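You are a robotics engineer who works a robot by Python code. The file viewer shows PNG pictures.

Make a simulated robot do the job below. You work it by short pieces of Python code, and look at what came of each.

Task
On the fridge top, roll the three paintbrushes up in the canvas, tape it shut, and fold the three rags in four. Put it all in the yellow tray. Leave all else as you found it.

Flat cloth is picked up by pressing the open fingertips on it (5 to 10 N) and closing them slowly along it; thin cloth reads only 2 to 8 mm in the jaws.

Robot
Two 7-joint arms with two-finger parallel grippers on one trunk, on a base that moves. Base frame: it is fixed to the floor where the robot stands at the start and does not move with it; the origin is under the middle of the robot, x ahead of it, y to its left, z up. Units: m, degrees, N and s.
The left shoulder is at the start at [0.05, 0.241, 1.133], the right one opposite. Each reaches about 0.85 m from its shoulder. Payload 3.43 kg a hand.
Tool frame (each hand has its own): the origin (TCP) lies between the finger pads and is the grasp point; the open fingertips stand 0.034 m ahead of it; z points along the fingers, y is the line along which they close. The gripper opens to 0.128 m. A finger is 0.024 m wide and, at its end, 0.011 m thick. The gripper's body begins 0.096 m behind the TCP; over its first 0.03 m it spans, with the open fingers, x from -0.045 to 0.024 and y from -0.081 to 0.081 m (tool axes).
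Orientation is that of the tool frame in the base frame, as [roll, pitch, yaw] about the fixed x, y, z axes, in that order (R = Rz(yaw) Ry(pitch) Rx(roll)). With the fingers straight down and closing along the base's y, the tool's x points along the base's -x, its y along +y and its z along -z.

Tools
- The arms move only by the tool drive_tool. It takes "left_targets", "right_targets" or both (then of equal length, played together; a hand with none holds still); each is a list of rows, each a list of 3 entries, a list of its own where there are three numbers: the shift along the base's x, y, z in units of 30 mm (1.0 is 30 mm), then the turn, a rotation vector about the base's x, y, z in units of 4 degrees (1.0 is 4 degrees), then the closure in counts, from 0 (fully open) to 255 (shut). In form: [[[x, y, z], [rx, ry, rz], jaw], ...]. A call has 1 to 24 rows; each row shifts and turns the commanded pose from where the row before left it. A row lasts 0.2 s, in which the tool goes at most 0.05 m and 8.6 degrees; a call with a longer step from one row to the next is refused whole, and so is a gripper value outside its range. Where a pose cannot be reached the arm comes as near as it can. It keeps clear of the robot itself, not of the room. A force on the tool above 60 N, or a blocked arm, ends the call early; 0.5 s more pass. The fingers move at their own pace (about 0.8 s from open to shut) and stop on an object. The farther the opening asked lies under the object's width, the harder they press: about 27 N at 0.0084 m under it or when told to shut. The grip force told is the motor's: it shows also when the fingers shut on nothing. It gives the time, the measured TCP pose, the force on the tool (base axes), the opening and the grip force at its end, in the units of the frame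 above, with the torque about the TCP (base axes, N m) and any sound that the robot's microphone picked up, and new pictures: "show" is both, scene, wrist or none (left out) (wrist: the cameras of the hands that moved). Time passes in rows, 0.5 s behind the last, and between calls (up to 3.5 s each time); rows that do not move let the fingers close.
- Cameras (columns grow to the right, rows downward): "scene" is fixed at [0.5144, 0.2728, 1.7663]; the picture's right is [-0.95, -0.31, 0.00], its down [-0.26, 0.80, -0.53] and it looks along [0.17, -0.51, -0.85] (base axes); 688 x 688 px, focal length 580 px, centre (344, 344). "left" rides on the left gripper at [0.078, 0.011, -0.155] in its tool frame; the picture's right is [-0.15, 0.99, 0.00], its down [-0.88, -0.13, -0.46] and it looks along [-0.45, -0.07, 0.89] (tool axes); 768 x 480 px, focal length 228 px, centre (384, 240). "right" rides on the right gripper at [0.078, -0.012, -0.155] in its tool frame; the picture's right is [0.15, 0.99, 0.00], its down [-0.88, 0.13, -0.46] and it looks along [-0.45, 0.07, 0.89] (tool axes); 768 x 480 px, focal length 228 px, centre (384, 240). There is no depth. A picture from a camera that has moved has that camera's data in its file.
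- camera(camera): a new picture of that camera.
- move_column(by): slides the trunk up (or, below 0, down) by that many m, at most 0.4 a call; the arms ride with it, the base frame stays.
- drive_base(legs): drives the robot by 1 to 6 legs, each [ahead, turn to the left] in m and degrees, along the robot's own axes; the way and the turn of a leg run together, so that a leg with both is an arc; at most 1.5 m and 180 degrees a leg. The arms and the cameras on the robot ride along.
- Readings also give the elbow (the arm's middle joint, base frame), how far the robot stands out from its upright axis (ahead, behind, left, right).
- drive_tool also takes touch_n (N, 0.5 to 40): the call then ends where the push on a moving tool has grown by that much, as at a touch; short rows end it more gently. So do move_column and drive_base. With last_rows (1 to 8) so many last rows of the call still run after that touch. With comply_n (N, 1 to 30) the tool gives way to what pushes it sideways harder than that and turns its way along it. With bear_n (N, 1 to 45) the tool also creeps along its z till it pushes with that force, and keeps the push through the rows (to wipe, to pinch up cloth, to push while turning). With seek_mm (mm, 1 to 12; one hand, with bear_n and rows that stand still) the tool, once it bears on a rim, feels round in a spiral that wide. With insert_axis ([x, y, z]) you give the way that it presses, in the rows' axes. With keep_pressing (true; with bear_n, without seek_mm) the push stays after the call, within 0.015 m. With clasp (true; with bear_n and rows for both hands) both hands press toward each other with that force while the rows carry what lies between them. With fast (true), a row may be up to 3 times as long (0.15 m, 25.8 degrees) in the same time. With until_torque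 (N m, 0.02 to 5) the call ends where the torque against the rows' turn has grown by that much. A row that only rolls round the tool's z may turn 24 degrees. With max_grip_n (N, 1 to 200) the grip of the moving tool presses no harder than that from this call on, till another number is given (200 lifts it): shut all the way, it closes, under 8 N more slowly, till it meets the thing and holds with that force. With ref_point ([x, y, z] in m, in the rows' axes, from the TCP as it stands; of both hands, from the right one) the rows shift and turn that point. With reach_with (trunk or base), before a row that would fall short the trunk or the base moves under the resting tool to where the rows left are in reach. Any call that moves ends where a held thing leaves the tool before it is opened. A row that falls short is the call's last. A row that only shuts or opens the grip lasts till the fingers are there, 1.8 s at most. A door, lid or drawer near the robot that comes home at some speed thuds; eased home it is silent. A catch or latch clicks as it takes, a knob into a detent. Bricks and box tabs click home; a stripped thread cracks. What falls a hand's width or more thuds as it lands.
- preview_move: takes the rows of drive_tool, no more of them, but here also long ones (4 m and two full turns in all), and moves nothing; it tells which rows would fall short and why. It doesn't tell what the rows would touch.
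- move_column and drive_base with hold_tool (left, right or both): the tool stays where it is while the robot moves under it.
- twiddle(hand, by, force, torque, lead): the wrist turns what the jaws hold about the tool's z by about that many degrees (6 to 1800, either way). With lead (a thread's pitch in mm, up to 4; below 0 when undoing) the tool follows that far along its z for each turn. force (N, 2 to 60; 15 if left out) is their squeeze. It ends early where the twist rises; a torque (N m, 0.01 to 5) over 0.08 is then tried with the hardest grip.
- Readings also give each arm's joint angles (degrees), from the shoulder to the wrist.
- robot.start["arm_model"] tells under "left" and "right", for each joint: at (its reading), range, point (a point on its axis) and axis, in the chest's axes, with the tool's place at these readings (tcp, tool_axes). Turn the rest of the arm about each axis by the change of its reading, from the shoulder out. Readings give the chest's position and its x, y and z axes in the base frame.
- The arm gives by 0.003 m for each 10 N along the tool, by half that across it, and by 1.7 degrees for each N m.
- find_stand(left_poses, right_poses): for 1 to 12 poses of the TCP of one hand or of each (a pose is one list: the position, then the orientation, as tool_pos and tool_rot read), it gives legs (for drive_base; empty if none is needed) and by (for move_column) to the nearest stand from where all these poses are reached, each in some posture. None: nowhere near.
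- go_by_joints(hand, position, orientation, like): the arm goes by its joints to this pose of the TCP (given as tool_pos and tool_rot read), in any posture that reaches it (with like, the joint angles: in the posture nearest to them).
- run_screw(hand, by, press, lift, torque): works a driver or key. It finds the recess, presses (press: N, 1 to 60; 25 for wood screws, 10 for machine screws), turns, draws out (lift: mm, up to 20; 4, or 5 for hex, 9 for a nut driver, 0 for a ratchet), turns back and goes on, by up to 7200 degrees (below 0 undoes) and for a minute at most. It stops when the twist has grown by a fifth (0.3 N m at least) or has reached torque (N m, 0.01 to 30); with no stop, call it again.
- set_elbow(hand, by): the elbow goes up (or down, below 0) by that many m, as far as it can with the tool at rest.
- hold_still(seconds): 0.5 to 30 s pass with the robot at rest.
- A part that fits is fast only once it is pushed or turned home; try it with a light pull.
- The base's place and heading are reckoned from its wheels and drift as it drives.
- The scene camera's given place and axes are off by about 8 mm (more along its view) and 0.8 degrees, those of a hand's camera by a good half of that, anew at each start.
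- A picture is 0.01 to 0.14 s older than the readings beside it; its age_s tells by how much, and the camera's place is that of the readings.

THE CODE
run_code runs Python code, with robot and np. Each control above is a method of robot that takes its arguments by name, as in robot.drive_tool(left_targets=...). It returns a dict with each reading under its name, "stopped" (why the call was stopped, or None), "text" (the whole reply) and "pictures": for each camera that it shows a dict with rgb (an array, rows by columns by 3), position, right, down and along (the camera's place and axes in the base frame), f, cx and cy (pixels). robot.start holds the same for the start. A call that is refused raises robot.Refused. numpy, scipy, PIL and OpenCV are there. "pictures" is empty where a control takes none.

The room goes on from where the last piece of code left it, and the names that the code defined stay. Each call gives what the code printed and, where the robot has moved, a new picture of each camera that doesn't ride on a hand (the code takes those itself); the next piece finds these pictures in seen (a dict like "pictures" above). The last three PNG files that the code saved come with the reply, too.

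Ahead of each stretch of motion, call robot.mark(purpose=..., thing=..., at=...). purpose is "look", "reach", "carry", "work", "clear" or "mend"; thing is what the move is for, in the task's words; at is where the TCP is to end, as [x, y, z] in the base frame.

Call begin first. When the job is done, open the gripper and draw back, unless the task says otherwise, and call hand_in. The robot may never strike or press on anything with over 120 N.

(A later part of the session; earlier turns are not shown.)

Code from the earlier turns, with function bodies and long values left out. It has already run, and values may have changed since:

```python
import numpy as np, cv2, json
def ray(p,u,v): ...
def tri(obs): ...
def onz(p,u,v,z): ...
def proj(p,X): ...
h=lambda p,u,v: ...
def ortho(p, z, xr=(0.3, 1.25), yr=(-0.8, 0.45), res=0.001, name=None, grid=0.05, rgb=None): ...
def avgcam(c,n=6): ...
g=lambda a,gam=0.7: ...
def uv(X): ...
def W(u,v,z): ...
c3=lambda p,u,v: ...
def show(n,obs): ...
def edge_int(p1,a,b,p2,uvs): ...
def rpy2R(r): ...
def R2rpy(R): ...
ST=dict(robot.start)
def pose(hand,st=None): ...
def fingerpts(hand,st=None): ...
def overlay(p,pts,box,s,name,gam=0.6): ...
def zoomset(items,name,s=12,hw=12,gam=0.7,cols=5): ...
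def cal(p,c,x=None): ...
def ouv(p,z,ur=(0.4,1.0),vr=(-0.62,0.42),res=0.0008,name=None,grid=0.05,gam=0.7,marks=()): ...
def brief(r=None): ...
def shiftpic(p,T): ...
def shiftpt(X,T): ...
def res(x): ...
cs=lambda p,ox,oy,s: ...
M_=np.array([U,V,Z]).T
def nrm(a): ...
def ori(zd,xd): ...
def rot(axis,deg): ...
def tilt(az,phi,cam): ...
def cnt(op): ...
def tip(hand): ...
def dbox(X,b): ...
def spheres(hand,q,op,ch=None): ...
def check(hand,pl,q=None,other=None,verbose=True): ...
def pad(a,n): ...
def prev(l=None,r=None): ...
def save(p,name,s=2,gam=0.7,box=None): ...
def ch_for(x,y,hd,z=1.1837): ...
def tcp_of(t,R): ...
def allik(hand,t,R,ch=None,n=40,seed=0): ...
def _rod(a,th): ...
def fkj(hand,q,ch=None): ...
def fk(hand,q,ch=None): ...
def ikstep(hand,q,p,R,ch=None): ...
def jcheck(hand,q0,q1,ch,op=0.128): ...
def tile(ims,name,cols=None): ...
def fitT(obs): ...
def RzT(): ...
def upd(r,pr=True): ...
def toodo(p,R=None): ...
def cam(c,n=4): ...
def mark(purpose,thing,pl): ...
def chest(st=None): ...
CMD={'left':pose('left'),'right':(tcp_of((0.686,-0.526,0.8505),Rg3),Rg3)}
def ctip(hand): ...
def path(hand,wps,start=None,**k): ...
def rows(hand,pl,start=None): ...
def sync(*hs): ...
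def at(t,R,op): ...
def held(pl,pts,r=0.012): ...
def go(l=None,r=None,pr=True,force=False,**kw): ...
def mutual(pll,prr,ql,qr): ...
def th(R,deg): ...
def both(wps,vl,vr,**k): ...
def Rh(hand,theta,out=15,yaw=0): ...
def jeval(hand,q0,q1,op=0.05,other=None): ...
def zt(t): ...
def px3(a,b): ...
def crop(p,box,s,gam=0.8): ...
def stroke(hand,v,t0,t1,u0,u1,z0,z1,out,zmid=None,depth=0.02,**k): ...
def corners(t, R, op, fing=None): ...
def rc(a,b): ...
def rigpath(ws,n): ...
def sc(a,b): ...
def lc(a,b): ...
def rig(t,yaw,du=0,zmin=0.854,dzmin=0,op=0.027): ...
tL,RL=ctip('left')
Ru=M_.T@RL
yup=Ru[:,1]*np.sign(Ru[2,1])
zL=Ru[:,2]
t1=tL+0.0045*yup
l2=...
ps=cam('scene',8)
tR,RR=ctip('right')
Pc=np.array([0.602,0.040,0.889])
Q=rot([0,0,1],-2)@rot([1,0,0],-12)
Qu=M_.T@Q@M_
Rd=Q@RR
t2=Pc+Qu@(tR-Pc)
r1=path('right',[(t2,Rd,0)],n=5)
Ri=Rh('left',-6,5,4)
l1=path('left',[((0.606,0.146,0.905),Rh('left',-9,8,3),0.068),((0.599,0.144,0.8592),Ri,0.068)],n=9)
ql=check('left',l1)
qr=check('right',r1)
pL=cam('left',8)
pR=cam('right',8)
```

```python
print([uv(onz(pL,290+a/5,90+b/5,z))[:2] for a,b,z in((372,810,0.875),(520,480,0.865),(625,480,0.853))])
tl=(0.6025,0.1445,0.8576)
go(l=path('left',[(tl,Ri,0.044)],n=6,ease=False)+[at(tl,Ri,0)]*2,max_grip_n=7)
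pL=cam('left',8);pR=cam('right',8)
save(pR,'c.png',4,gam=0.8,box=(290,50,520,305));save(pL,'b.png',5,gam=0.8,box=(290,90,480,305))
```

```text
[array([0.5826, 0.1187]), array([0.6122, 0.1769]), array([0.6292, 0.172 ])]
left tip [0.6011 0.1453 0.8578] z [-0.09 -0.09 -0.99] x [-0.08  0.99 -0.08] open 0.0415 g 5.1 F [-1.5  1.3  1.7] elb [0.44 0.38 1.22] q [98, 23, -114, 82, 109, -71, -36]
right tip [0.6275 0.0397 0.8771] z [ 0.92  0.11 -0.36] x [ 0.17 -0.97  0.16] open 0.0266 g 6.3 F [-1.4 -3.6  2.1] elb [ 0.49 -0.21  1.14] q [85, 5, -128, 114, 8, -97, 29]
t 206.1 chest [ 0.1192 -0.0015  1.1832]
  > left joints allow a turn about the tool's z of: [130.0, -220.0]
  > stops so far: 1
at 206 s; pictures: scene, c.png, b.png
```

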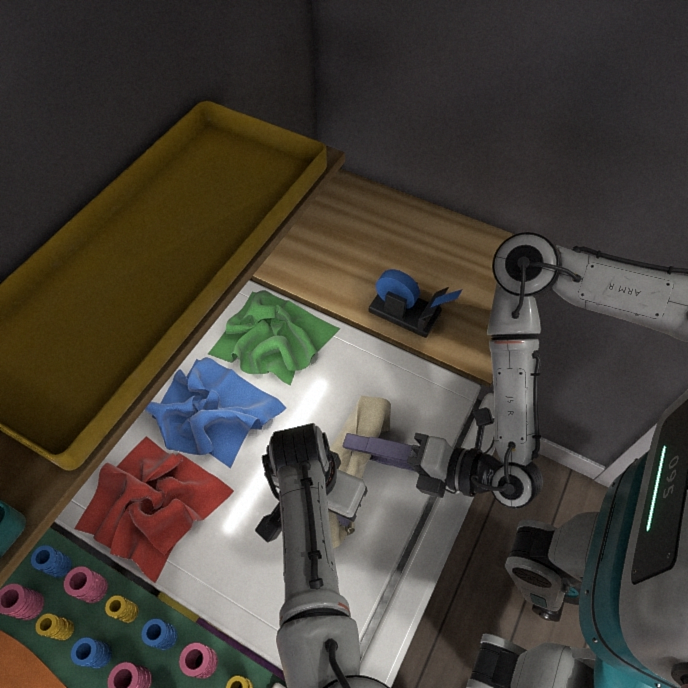

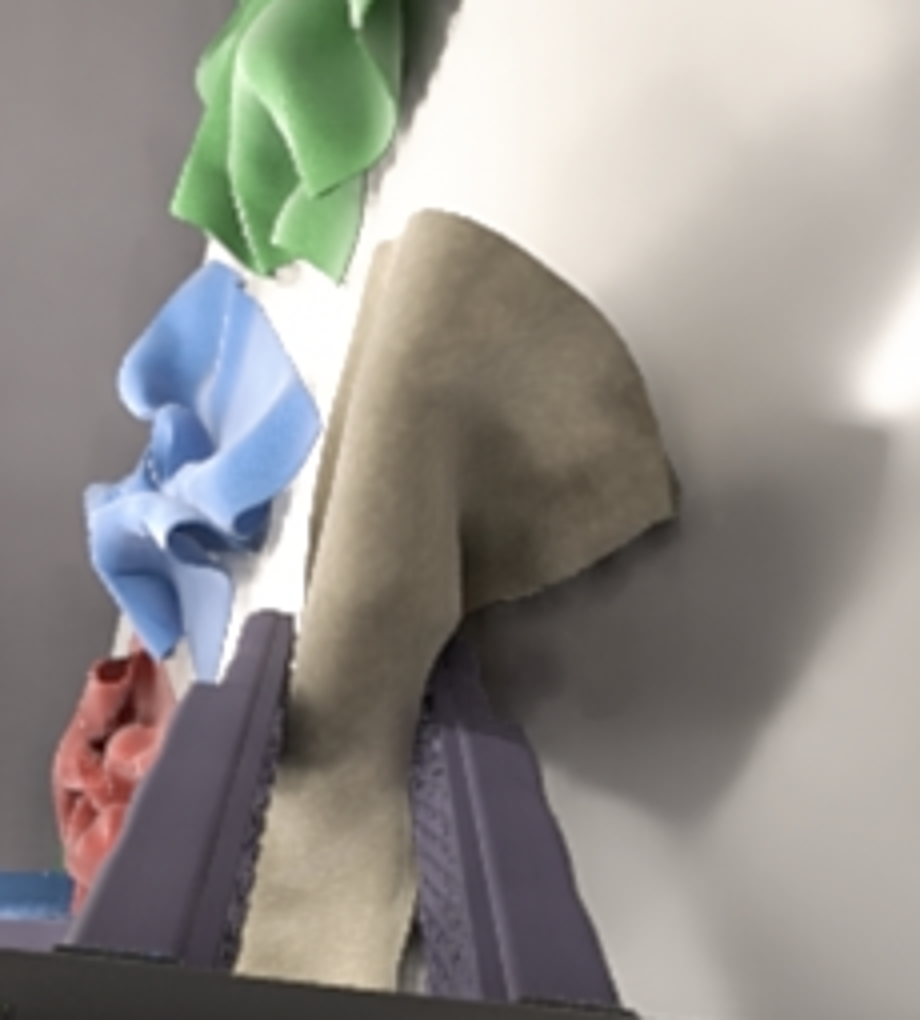

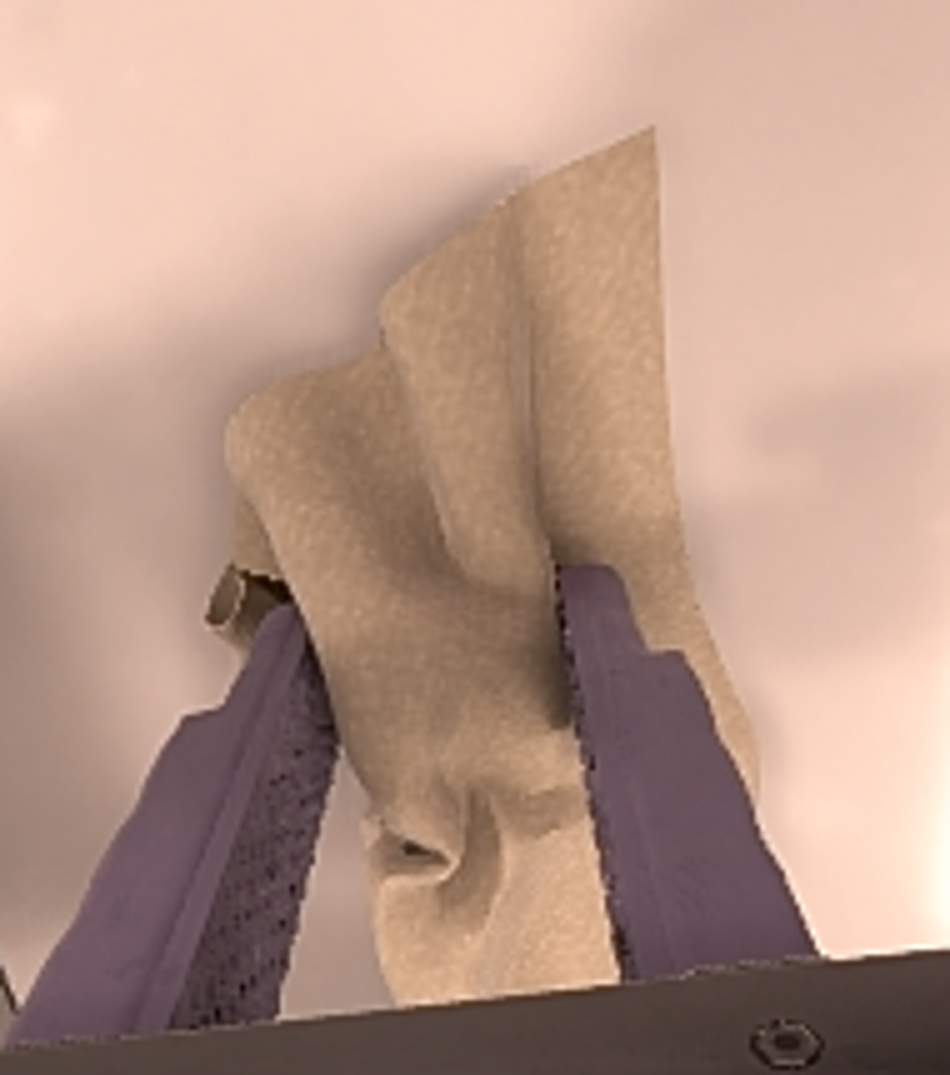

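```python
tR,RR=ctip('right');Ru=M_.T@RR;yup=Ru[:,1]*np.sign(Ru[2,1]);zR=Ru[:,2]
t1=tR+0.0065*yup
r1=[at(tR+0.003*yup,RR,0.035),at(t1,RR,0.041),at(t1,RR,0.041)]
hz=np.array([zR[0],zR[1],0]);hz/=np.linalg.norm(hz)
r2=path('right',[(t1-0.035*hz+[0,0,0.003],RR,0.044),(t1-0.066*hz+[0,0,0.014],Rh('right',64,10),0.05),((0.565,0.02,0.935),Rh('right',40,14),0.06),((0.598,0.018,0.945),Rh('right',10,15),0.07),((0.612,0.025,0.93),Rh('right',-5,15),0.07)],start=(t1,RR,0.041),vmax=0.018,wmax=7.5)
qr=check('right',r1+r2);mutual([(*CMD['left'],0.04)],r1+r2,[np.array(ST['left_joint angles'],float)],qr)
mark('reach','canvas with the paintbrushes',r2)
go(r=r1+r2)
ps=cam('scene',8);pL=cam('left',8);pR=cam('right',8)
save(pR,'c.png',4,gam=1.1,box=(280,70,520,305));save(pL,'b.png',5,gam=0.8,box=(290,90,480,305))
```

```text
right 19 rows err 0.0001 q_end [95, 23, -96, 82, 107, -76, -28] elb [ 0.48 -0.3   1.21] wrist [ 0.63 -0.04  1.19]
   near: {'fridge': (0.012, 'body', 0), 'roll': (0.016, 'fing', 2)}
   mutual (0.066, 'body', 'body', 2)
left tip [0.6015 0.1448 0.8569] z [-0.09 -0.09 -0.99] x [-0.08  0.99 -0.08] open 0.04 g 5.9 F [-0.4  0.8  1. ] elb [0.44 0.38 1.22] q [98, 23, -114, 82, 109, -71, -36]
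right tip [0.6123 0.0251 0.9294] z [-0.09  0.27 -0.96] x [-0.02 -0.96 -0.27] open 0.0698 g 0.1 F [-1.1 -0.5  2.2] elb [ 0.48 -0.3   1.19] q [92, 23, -92, 82, 104, -78, -28]
t 210.7 chest [ 0.1194 -0.0016  1.1827]
  > right joints allow a turn about the tool's z of: [230.0, -140.0]
  > stops so far: 1
at 211 s; pictures: scene, c.png, b.png
```

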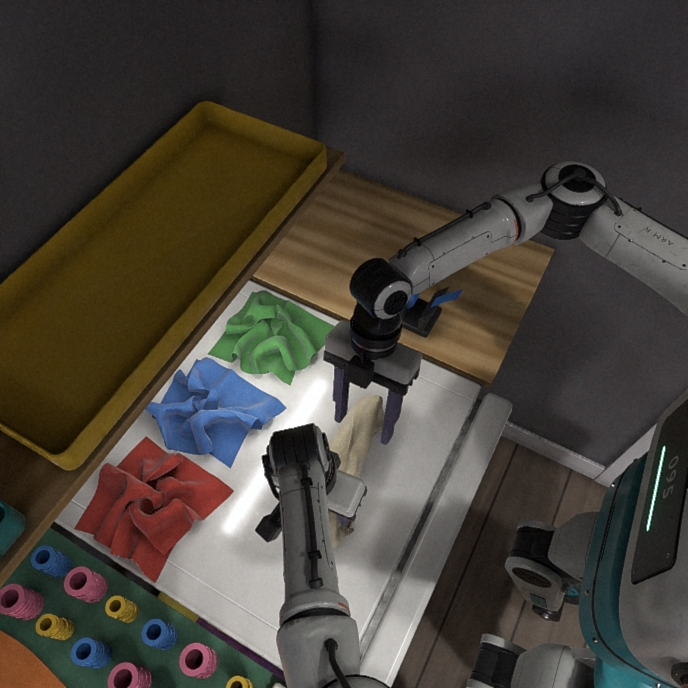

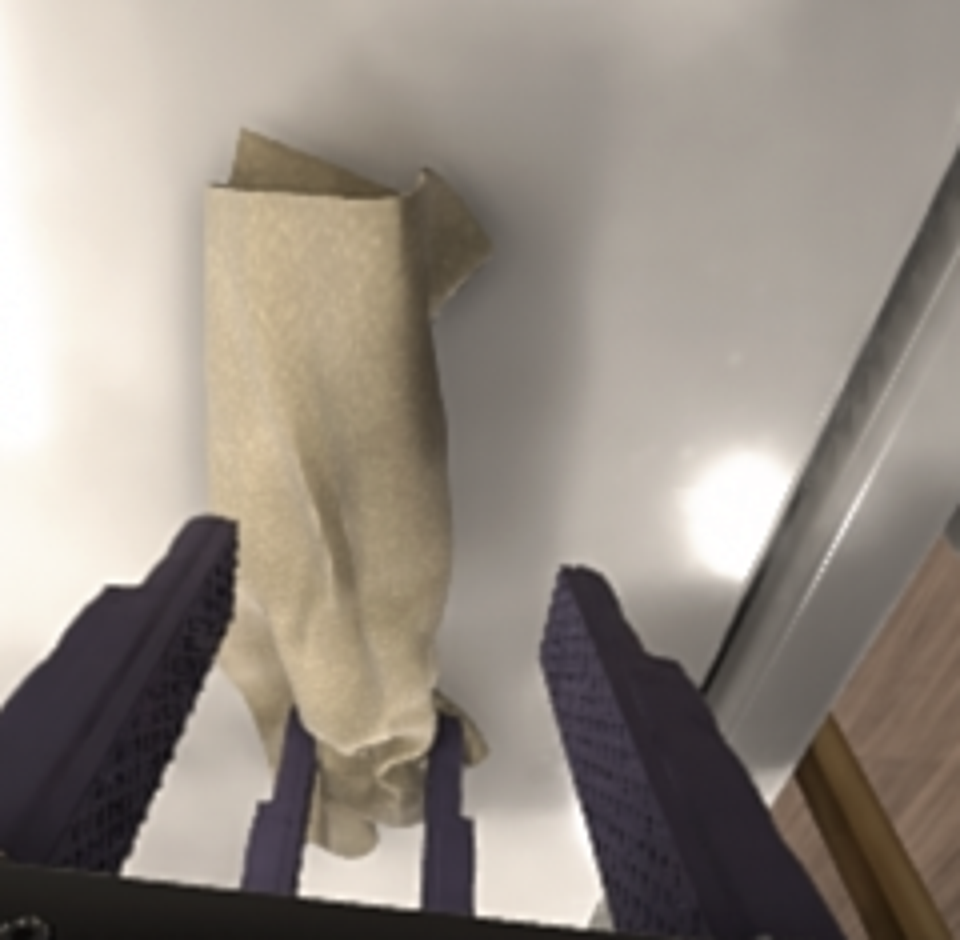

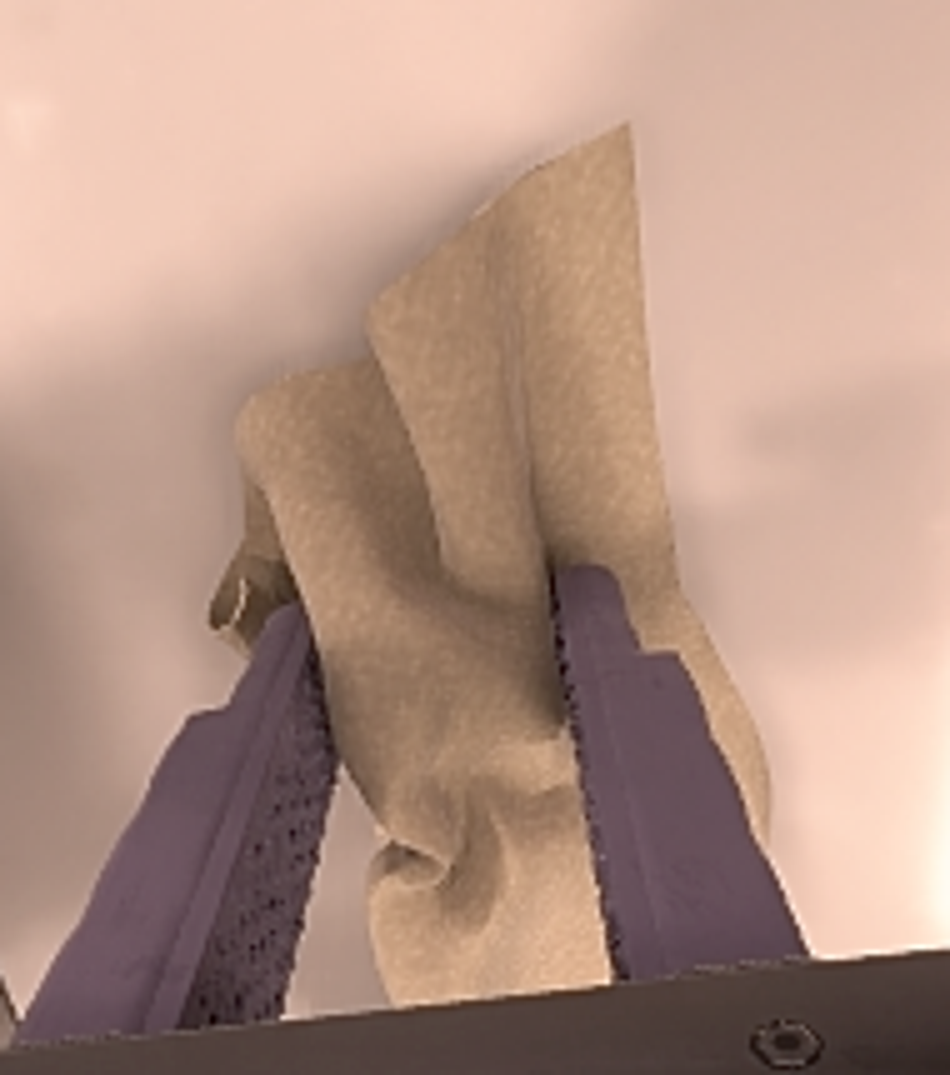

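```python
crop(ps,(320,385,410,490),10,gam=0.8).save('a.png')
ouv(pR,0.87,(0.56,0.68),(-0.08,0.18),0.00025,'c.png',grid=0.02,gam=1.2)
ouv(ps,0.87,(0.56,0.68),(-0.08,0.18),0.00025,'b.png',grid=0.02,gam=1.0)
print(uv(pR['position']))
```

```text
[ 0.6344 -0.097   1.0897]
at 211 s; pictures: a.png, c.png, b.png
```

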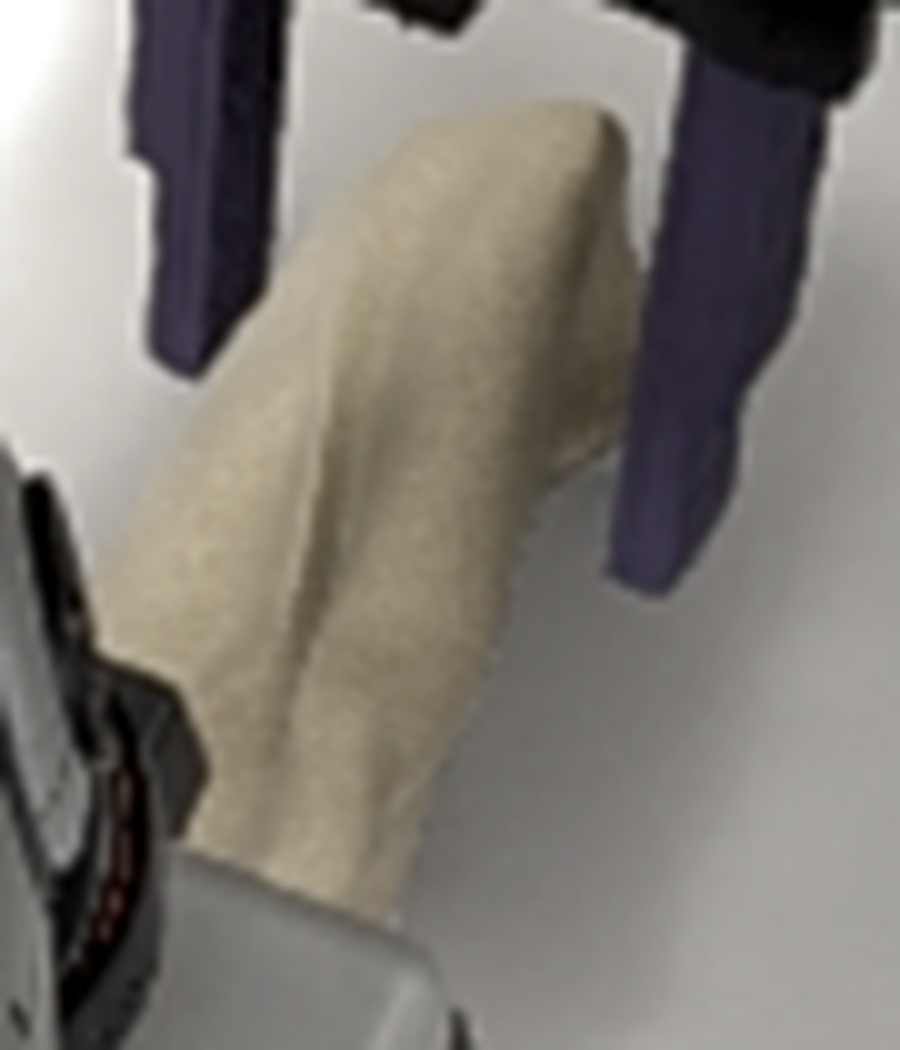

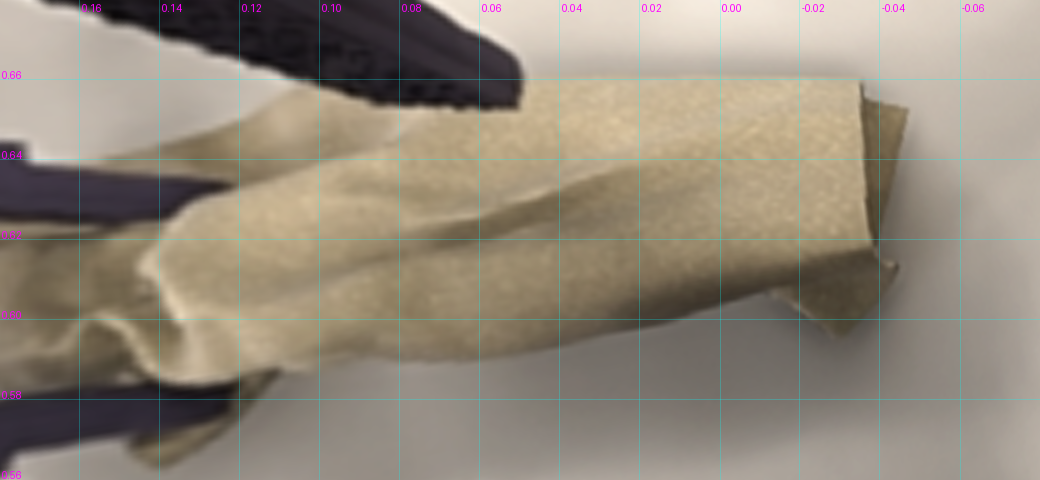

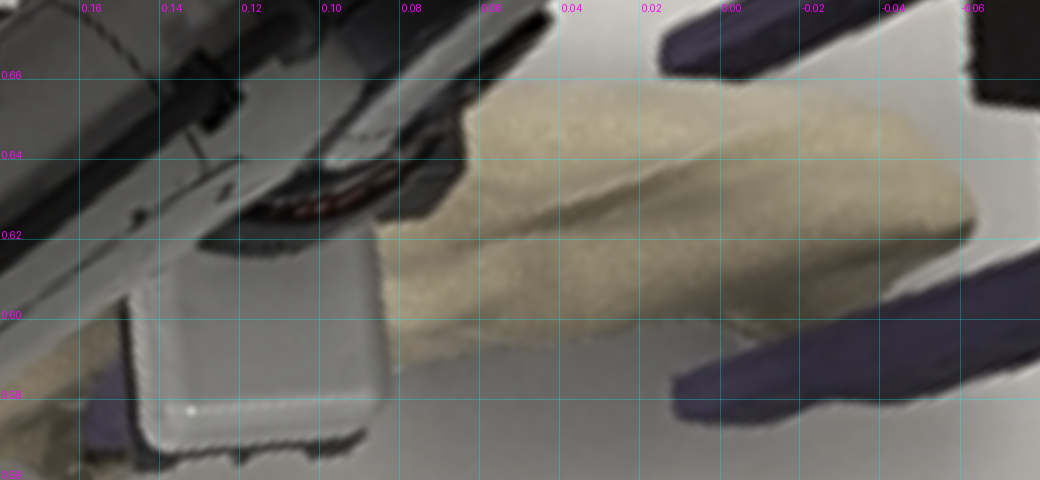

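```python
def align(a,b,s=1.0):
    a=np.array(a,float)/np.linalg.norm(a);b=np.array(b,float)/np.linalg.norm(b);x=np.cross(a,b)
    return rot(x,s*np.degrees(np.arcsin(np.linalg.norm(x))))
def roll1(hand,Pc,axis,dth,uend,op,vend=None,n=None,ks=(0.12,0.25,0.4,0.55,0.7,0.85,1),zmin=0.854,alrate=1.6,target=(0,1,0)):
    tp,R=ctip(hand);Pc=np.array(Pc);w=[]
    for s in ks:
        Q=align(axis,target,min(1,s*alrate))@rot(axis,-dth*s);Qu=M_.T@Q@M_;R2=Q@R
        t=Pc+Qu@(tp-Pc)+[(uend-Pc[0])*s,((vend if vend is not None else Pc[1])-Pc[1])*s,0]
        Ru=M_.T@R2;rail=min((t+Ru@np.array([x,y,-0.131]))[2] for x in(-0.022,0.022) for y in(-0.073,0.073))
        t[2]+=max(zmin-corners(t,R2,op)[:,2].min(),0.853-rail);w.append((t,R2,0))
    print('end tip',w[-1][0].round(4),'z',(M_.T@w[-1][1][:,2]).round(2))
    return path(hand,w,n=n,wmax=6)
l1=roll1('left',(0.6015,0.145,0.868),(-0.0205,0.105,-0.02),77,0.612,0.04)
r1=path('right',[((0.622,0.020,0.948),Rh('right',-16,15),0.07)],n=8)
ql=check('left',l1);qr=check('right',r1);mutual(l1,r1,ql,qr);prev(l1,r1)
```

```text
end tip [0.6223 0.1462 0.8847] z [ 0.94  0.11 -0.32]
left 16 rows err 0.0 q_end [91, 9, -139, 121, 9, -102, 43] elb [0.46 0.32 1.17] wrist [0.37 0.12 0.97]
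   near: {'fridge': (0.01, 'body', 15), 'roll': (0.019, 'fing', 15)}
right 8 rows err 0.0001 q_end [92, 17, -91, 64, 114, -89, -37] elb [ 0.49 -0.27  1.19] wrist [ 0.69 -0.05  1.2 ]
   near: {'shelf': (0.048, 'wrist', 7)}
   mutual (0.073, 'body', 'fing', 4)
preview: every row is in reach
at 215 s; pictures: scene
```

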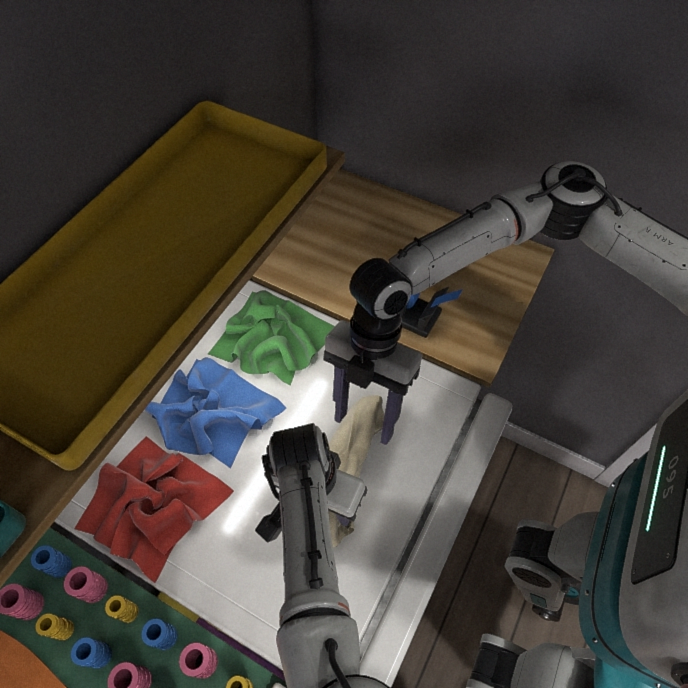

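```python
l1=roll1('left',(0.6015,0.145,0.868),(-0.0205,0.105,-0.02),77,0.617,0.04)
mark('work','canvas with the paintbrushes',l1)
go(l=l1,r=r1)
ps=cam('scene',8);pL=cam('left',8);pR=cam('right',8)
save(pR,'c.png',4,gam=1.1,box=(280,70,520,305));save(pL,'b.png',5,gam=0.8,box=(290,70,480,305));crop(ps,(270,385,410,575),6).save('a.png')
```

```text
end tip [0.6273 0.1462 0.8847] z [ 0.94  0.11 -0.32]
left tip [0.626  0.1467 0.8844] z [ 0.94  0.11 -0.31] x [-0.07  0.99  0.13] open 0.0398 g 4.7 F [-1.2  2.1 -1.1] elb [0.45 0.35 1.15] q [86, 15, -133, 120, 2, -102, 35]
right tip [0.6224 0.0199 0.9475] z [-0.27  0.26 -0.93] x [-0.07 -0.97 -0.25] open 0.0698 g 0.1 F [-0.3  0.4  1.6] elb [ 0.49 -0.27  1.2 ] q [92, 16, -91, 63, 114, -89, -38]
t 218.6 chest [ 0.1193 -0.0014  1.1836]
  > left joints allow a turn about the tool's z of: [220.0, -220.0]
  > right joints allow a turn about the tool's z of: [230.0, -130.0]
  > stops so far: 1
at 219 s; pictures: scene, c.png, b.png, a.png
```

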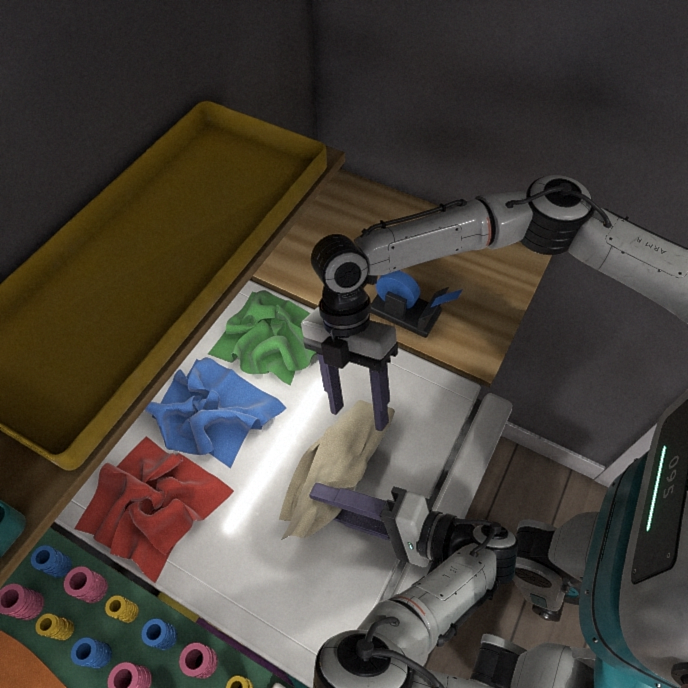

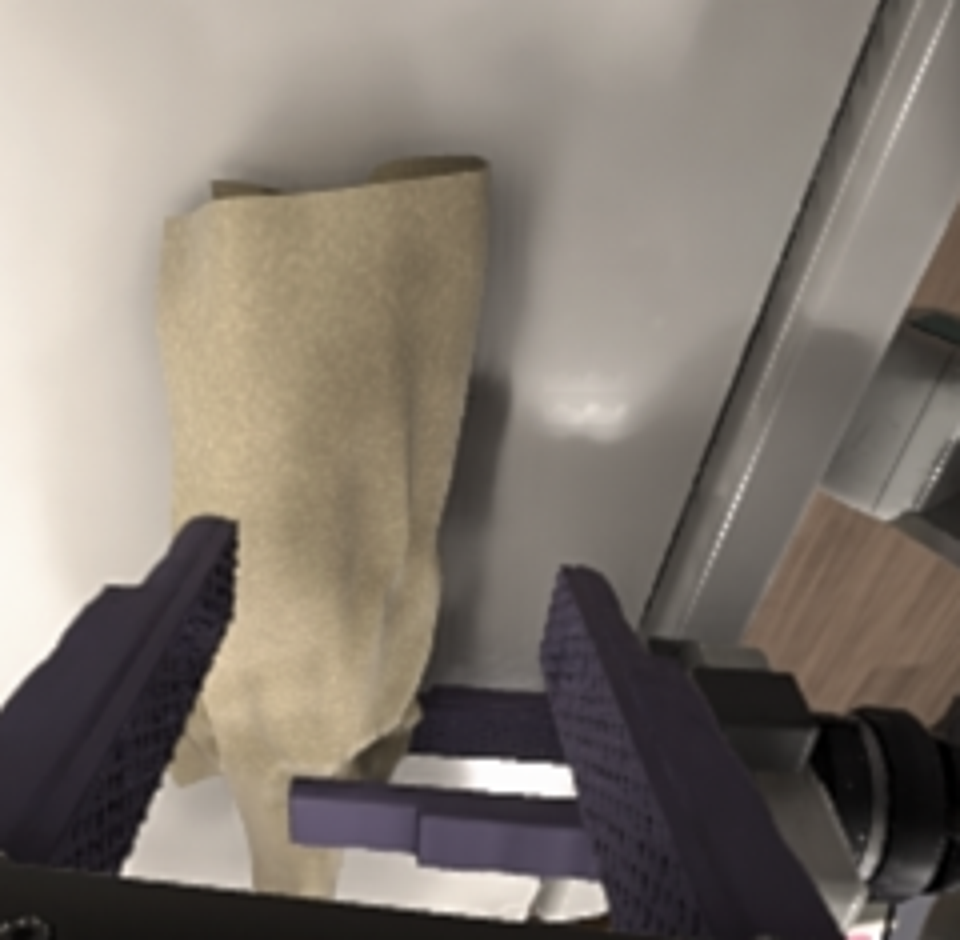

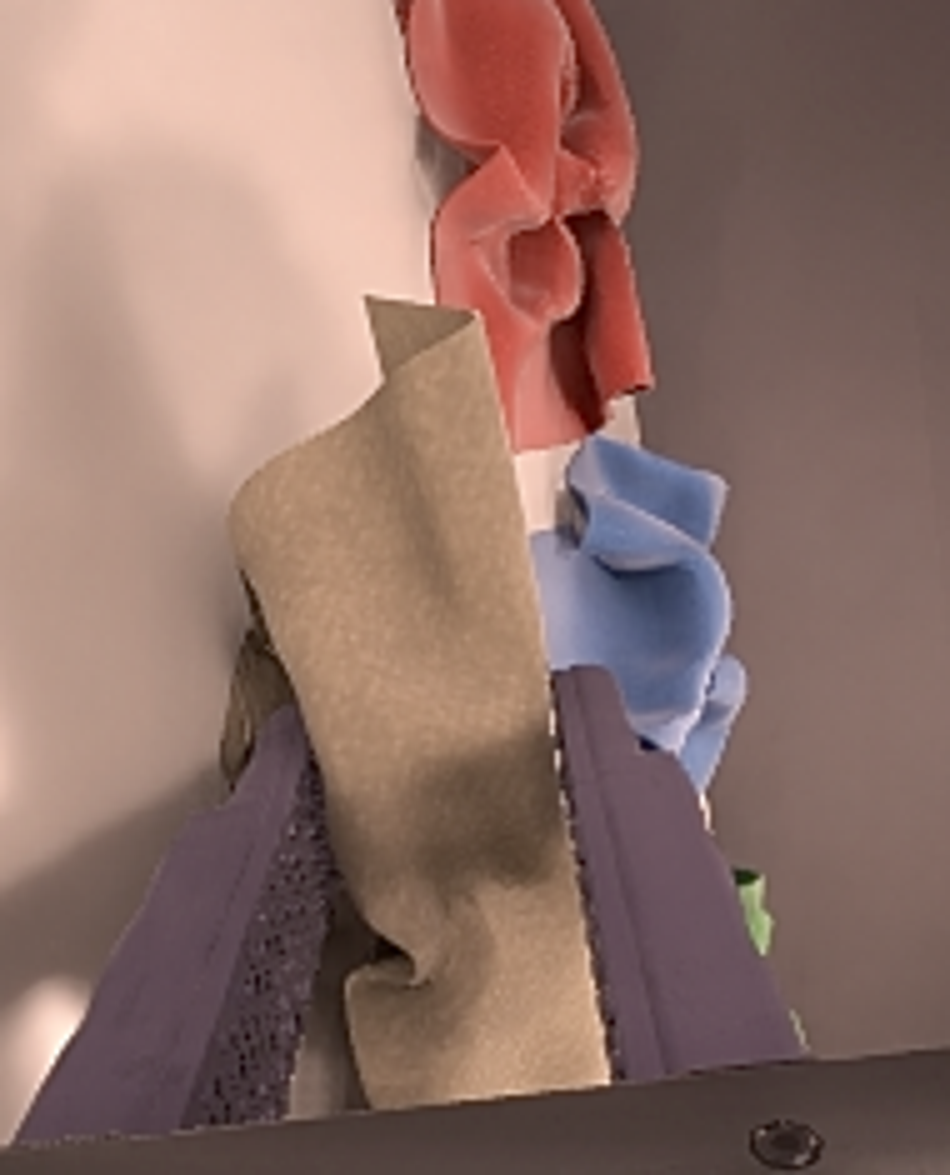

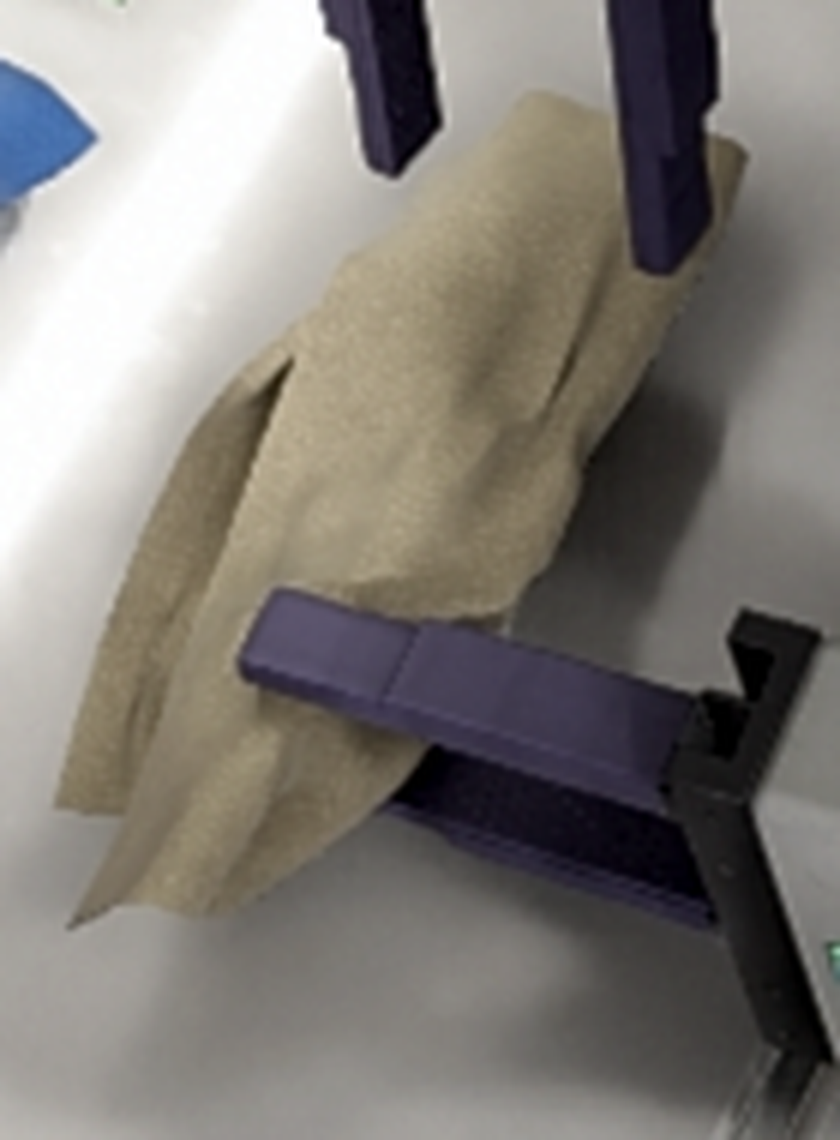

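```python
def sc(a,b): return ps,270+a/6,385+b/6
def lc(a,b): return pL,290+a/5,70+b/5
def rc(a,b): return pR,280+a/4,70+b/4
show('tail corner L',[sc(68,928),lc(365,295)])
print('flap corner L',uv(onz(*sc(55,805),0.848)),uv(onz(*rc(178,785),0.848)))
print('flap edge',[uv(onz(*sc(a,b),0.85))[:2] for a,b in((90,660),(130,530),(190,430),(260,355))])
print('corner R',uv(onz(*rc(213,183),0.849)),'tail corner R',[uv(onz(*rc(165,218),z)) for z in(0.85,0.865,0.88)])
ouv(pR,0.86,(0.56,0.70),(-0.08,0.24),0.0003,'c.png',grid=0.02,gam=1.2)
ouv(ps,0.86,(0.56,0.70),(-0.08,0.24),0.0003,'b.png',grid=0.02,gam=1.0)
p0=cal(dict(robot.start['pictures']['scene']),'scene')
ouv(p0,0.848,(0.44,0.80),(-0.2,0.36),0.0005,'a.png',grid=0.02,gam=1.0)
```

```text
tail corner L [0.6719 0.1036 0.8831] uv [0.6418 0.2243 0.8831] [0.0013, 0.0013]
flap corner L [0.6687 0.1954 0.848 ] [0.6692 0.194  0.848 ]
flap edge [array([0.6809, 0.1588]), array([0.6906, 0.123 ]), array([0.6913, 0.0906]), array([0.6858, 0.0621])]
corner R [ 0.6535 -0.0329  0.849 ] tail corner R [array([ 0.6654, -0.0243,  0.85  ]), array([ 0.666 , -0.0289,  0.865 ]), array([ 0.6666, -0.0335,  0.88  ])]
at 219 s; pictures: c.png, b.png, a.png
```

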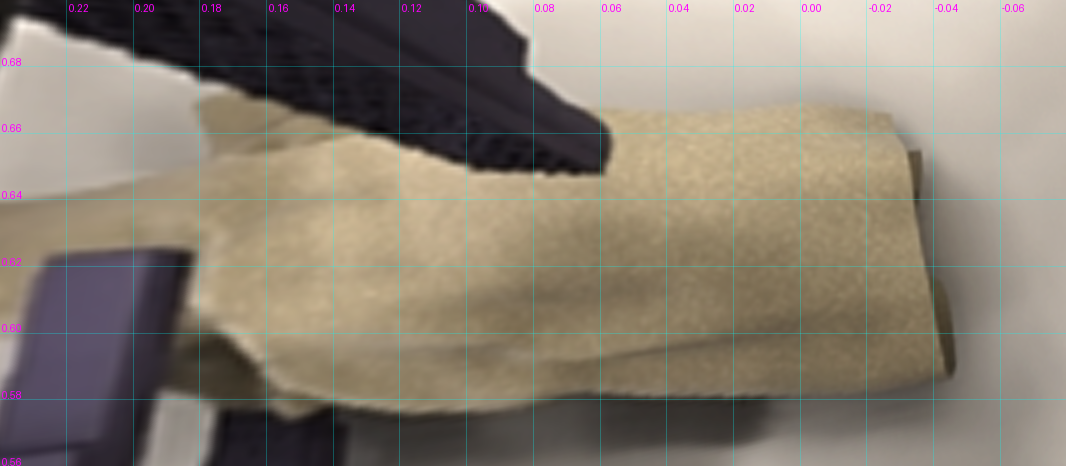

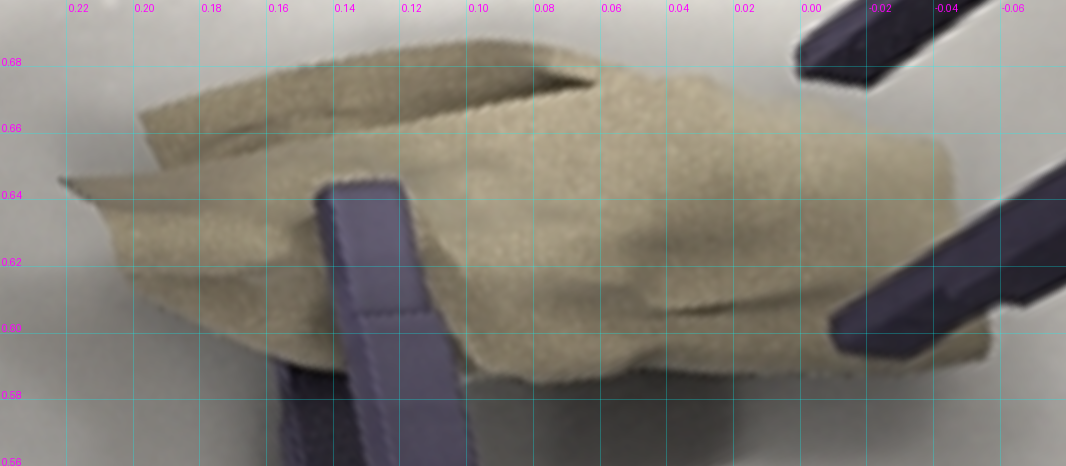

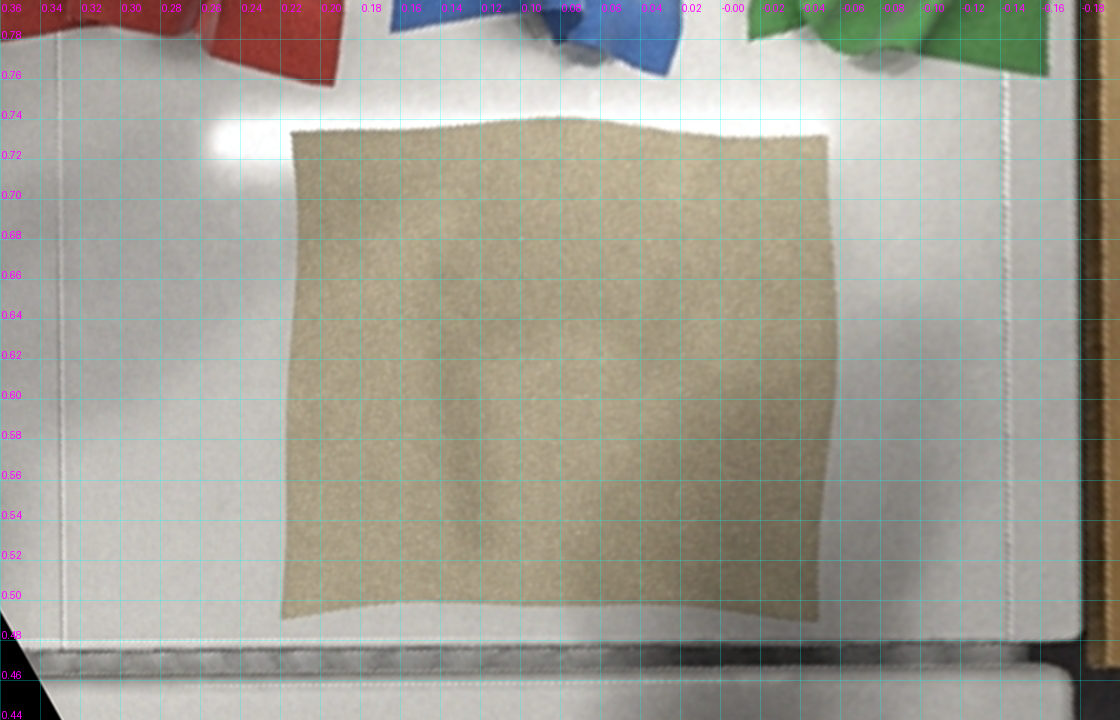

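```python
Rm=ori([0,0,-1],[-1,0,0])
print((M_.T@Rm).round(2))
r1=path('right',[((0.655,0.06,0.945),rot([0,0,1],-45)@Rh('right',-4,8),0.04),((0.679,0.110,0.90),Rm,0.032),((0.679,0.112,0.858),Rm,0.032)],vmax=0.025,wmax=8)
qr=check('right',r1);mutual([(*CMD['left'],0.04)],r1,[np.array(ST['left_joint angles'],float)],qr);prev(r=r1)
```

```text
[[-1.  0.  0.]
 [-0.  1.  0.]
 [ 0.  0. -1.]]
right 16 rows err 0.0001 q_end [89, -16, -106, 30, 103, -81, 49] elb [ 0.47 -0.1   1.17] wrist [0.68 0.11 1.13]
   near: {'roll': (0.026, 'fing', 15)}
   mutual (0.066, 'body', 'cam', 15)
preview: every row is in reach
at 223 s; pictures: scene
```

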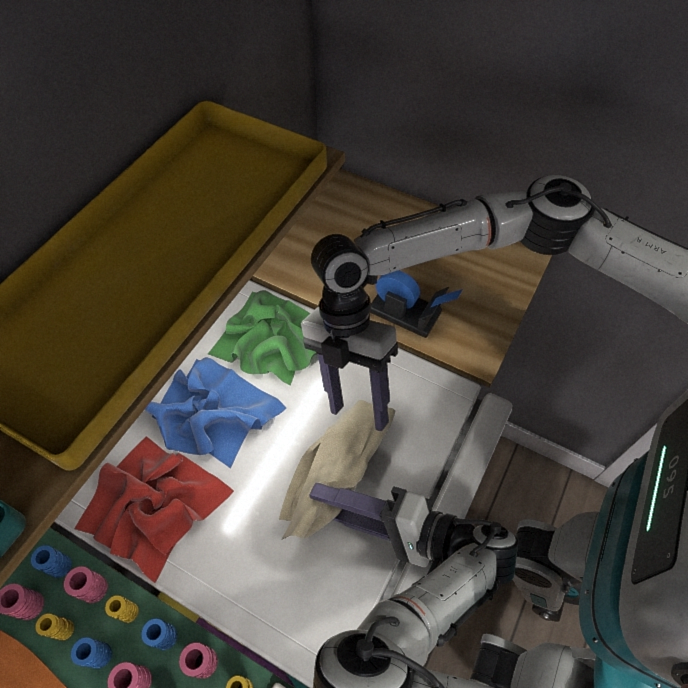

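```python
Rm=th(ori([0,0,-1],[-1,0,0]),4)
r1=path('right',[((0.655,0.06,0.945),rot([0,0,1],-45)@Rh('right',-2,8),0.04),((0.679,0.110,0.90),Rm,0.032),((0.680,0.112,0.858),Rm,0.032)],vmax=0.025,wmax=8)
mark('mend','canvas',r1)
go(r=r1,max_grip_n=200)
pR=cam('right',8);save(pR,'c.png',4,gam=0.9,box=(250,110,540,305))
```

```text
left tip [0.6261 0.1463 0.8844] z [ 0.94  0.11 -0.31] x [-0.07  0.99  0.13] open 0.0394 g 4.7 F [-1.1  2.4 -1.8] elb [0.45 0.35 1.15] q [86, 15, -133, 120, 2, -102, 35]
right tip [0.6802 0.1118 0.8572] z [ 0.07  0.   -1.  ] x [-1.    0.   -0.07] open 0.0325 g 0.1 F [-0.3 -0.6  2.5] elb [ 0.48 -0.12  1.18] q [90, -11, -107, 42, 100, -77, 56]
t 226.2 chest [ 0.1193 -0.0016  1.1834]
  > right joints allow a turn about the tool's z of: [120.0, -220.0]
  > stops so far: 1
at 226 s; pictures: scene, c.png
```

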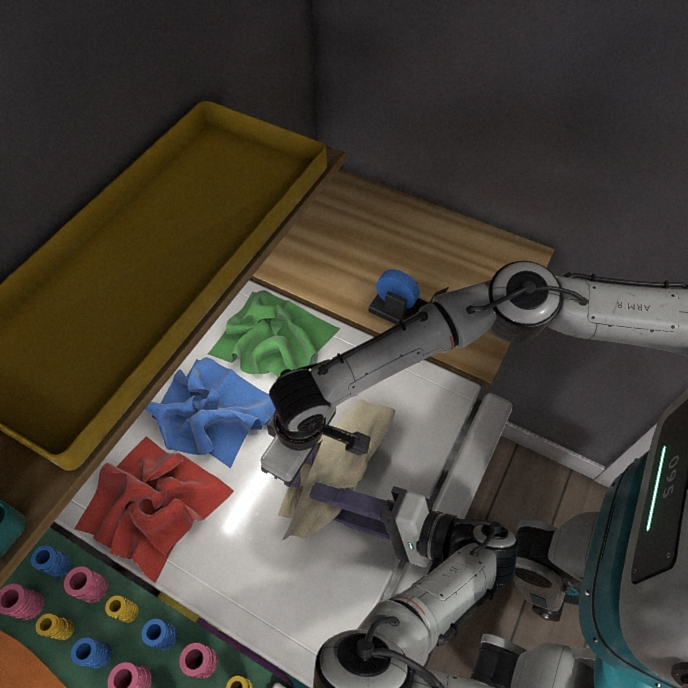

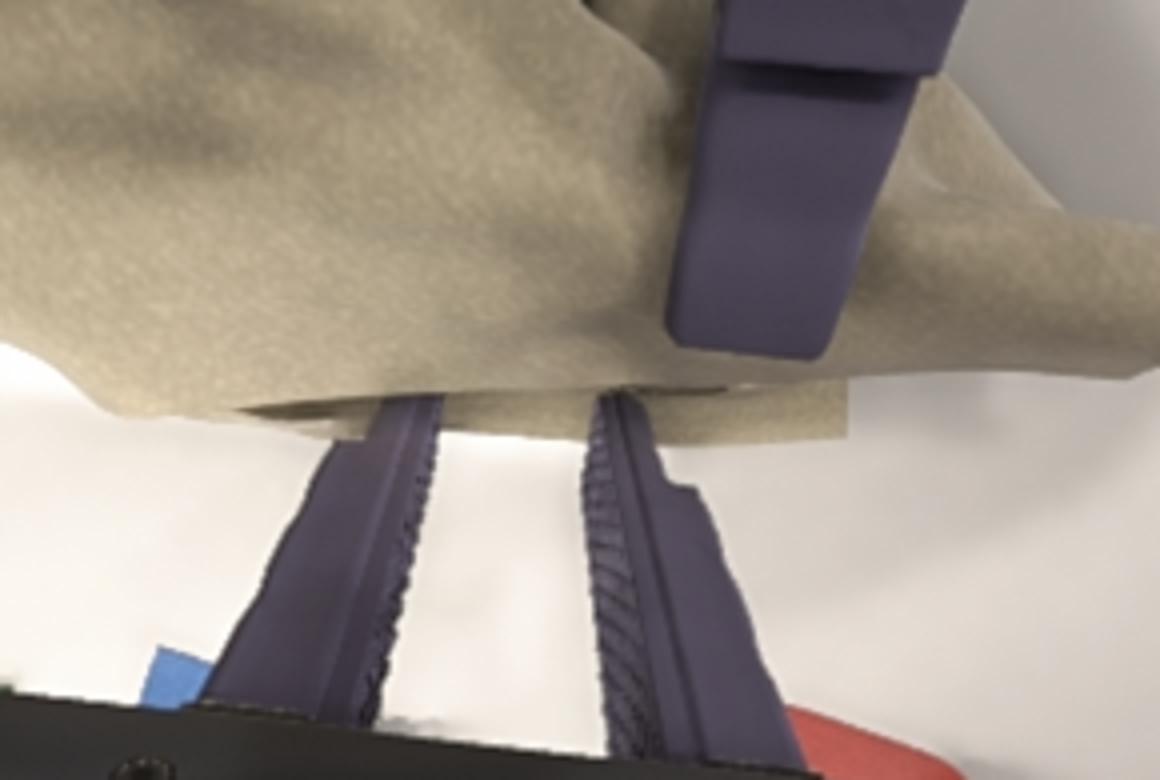

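```python
for z in(0.849,0.856,0.865): print(z,uv(onz(pR,250+520/4,110+436/4,z)),uv(onz(pR,250+520/4,110+393/4,z+0.02)))
print(proj(pR,M_@np.array([0.668,0.112,0.8565]))*4-[1000,440],proj(pR,M_@np.array([0.692,0.112,0.858]))*4-[1000,440])
```

```text
0.849 [0.6846 0.1135 0.849 ] [0.6654 0.1113 0.869 ]
0.856 [0.6812 0.1132 0.856 ] [0.6623 0.111  0.876 ]
0.865 [0.6768 0.1128 0.865 ] [0.6585 0.1107 0.885 ]
[522.55222687 381.4730068 ] [508.26293013 481.5620727 ]
at 226 s; pictures: none, as the robot has not moved
```

```python
tp=(0.678,0.112,0.853)
pl=[at(tp,Rm,o_) for o_ in [0.032]*4+[0.027,0.022,0.017,0.012,0,0,0]]
mark('reach','canvas',pl)
go(r=pl,bear_n=7)
pR=cam('right',8);save(pR,'c.png',4,gam=0.9,box=(250,110,540,305))
```

```text
left tip [0.626  0.1465 0.8844] z [ 0.94  0.11 -0.31] x [-0.07  0.99  0.13] open 0.0394 g 3.9 F [-0.8  2.7 -2.1] elb [0.45 0.35 1.15] q [86, 15, -133, 120, 3, -102, 35]
right tip [0.6787 0.1113 0.8519] z [ 0.08  0.01 -1.  ] x [-1.   -0.   -0.08] open 0.0065 g 17.4 F [-1.6 -0.3  6.1] elb [ 0.48 -0.12  1.18] q [90, -11, -107, 43, 99, -76, 57]
t 229.9 chest [ 0.119  -0.0015  1.1834]
  > right joints allow a turn about the tool's z of: [110.0, -220.0]
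  > stops so far: 1
at 230 s; pictures: scene, c.png
```

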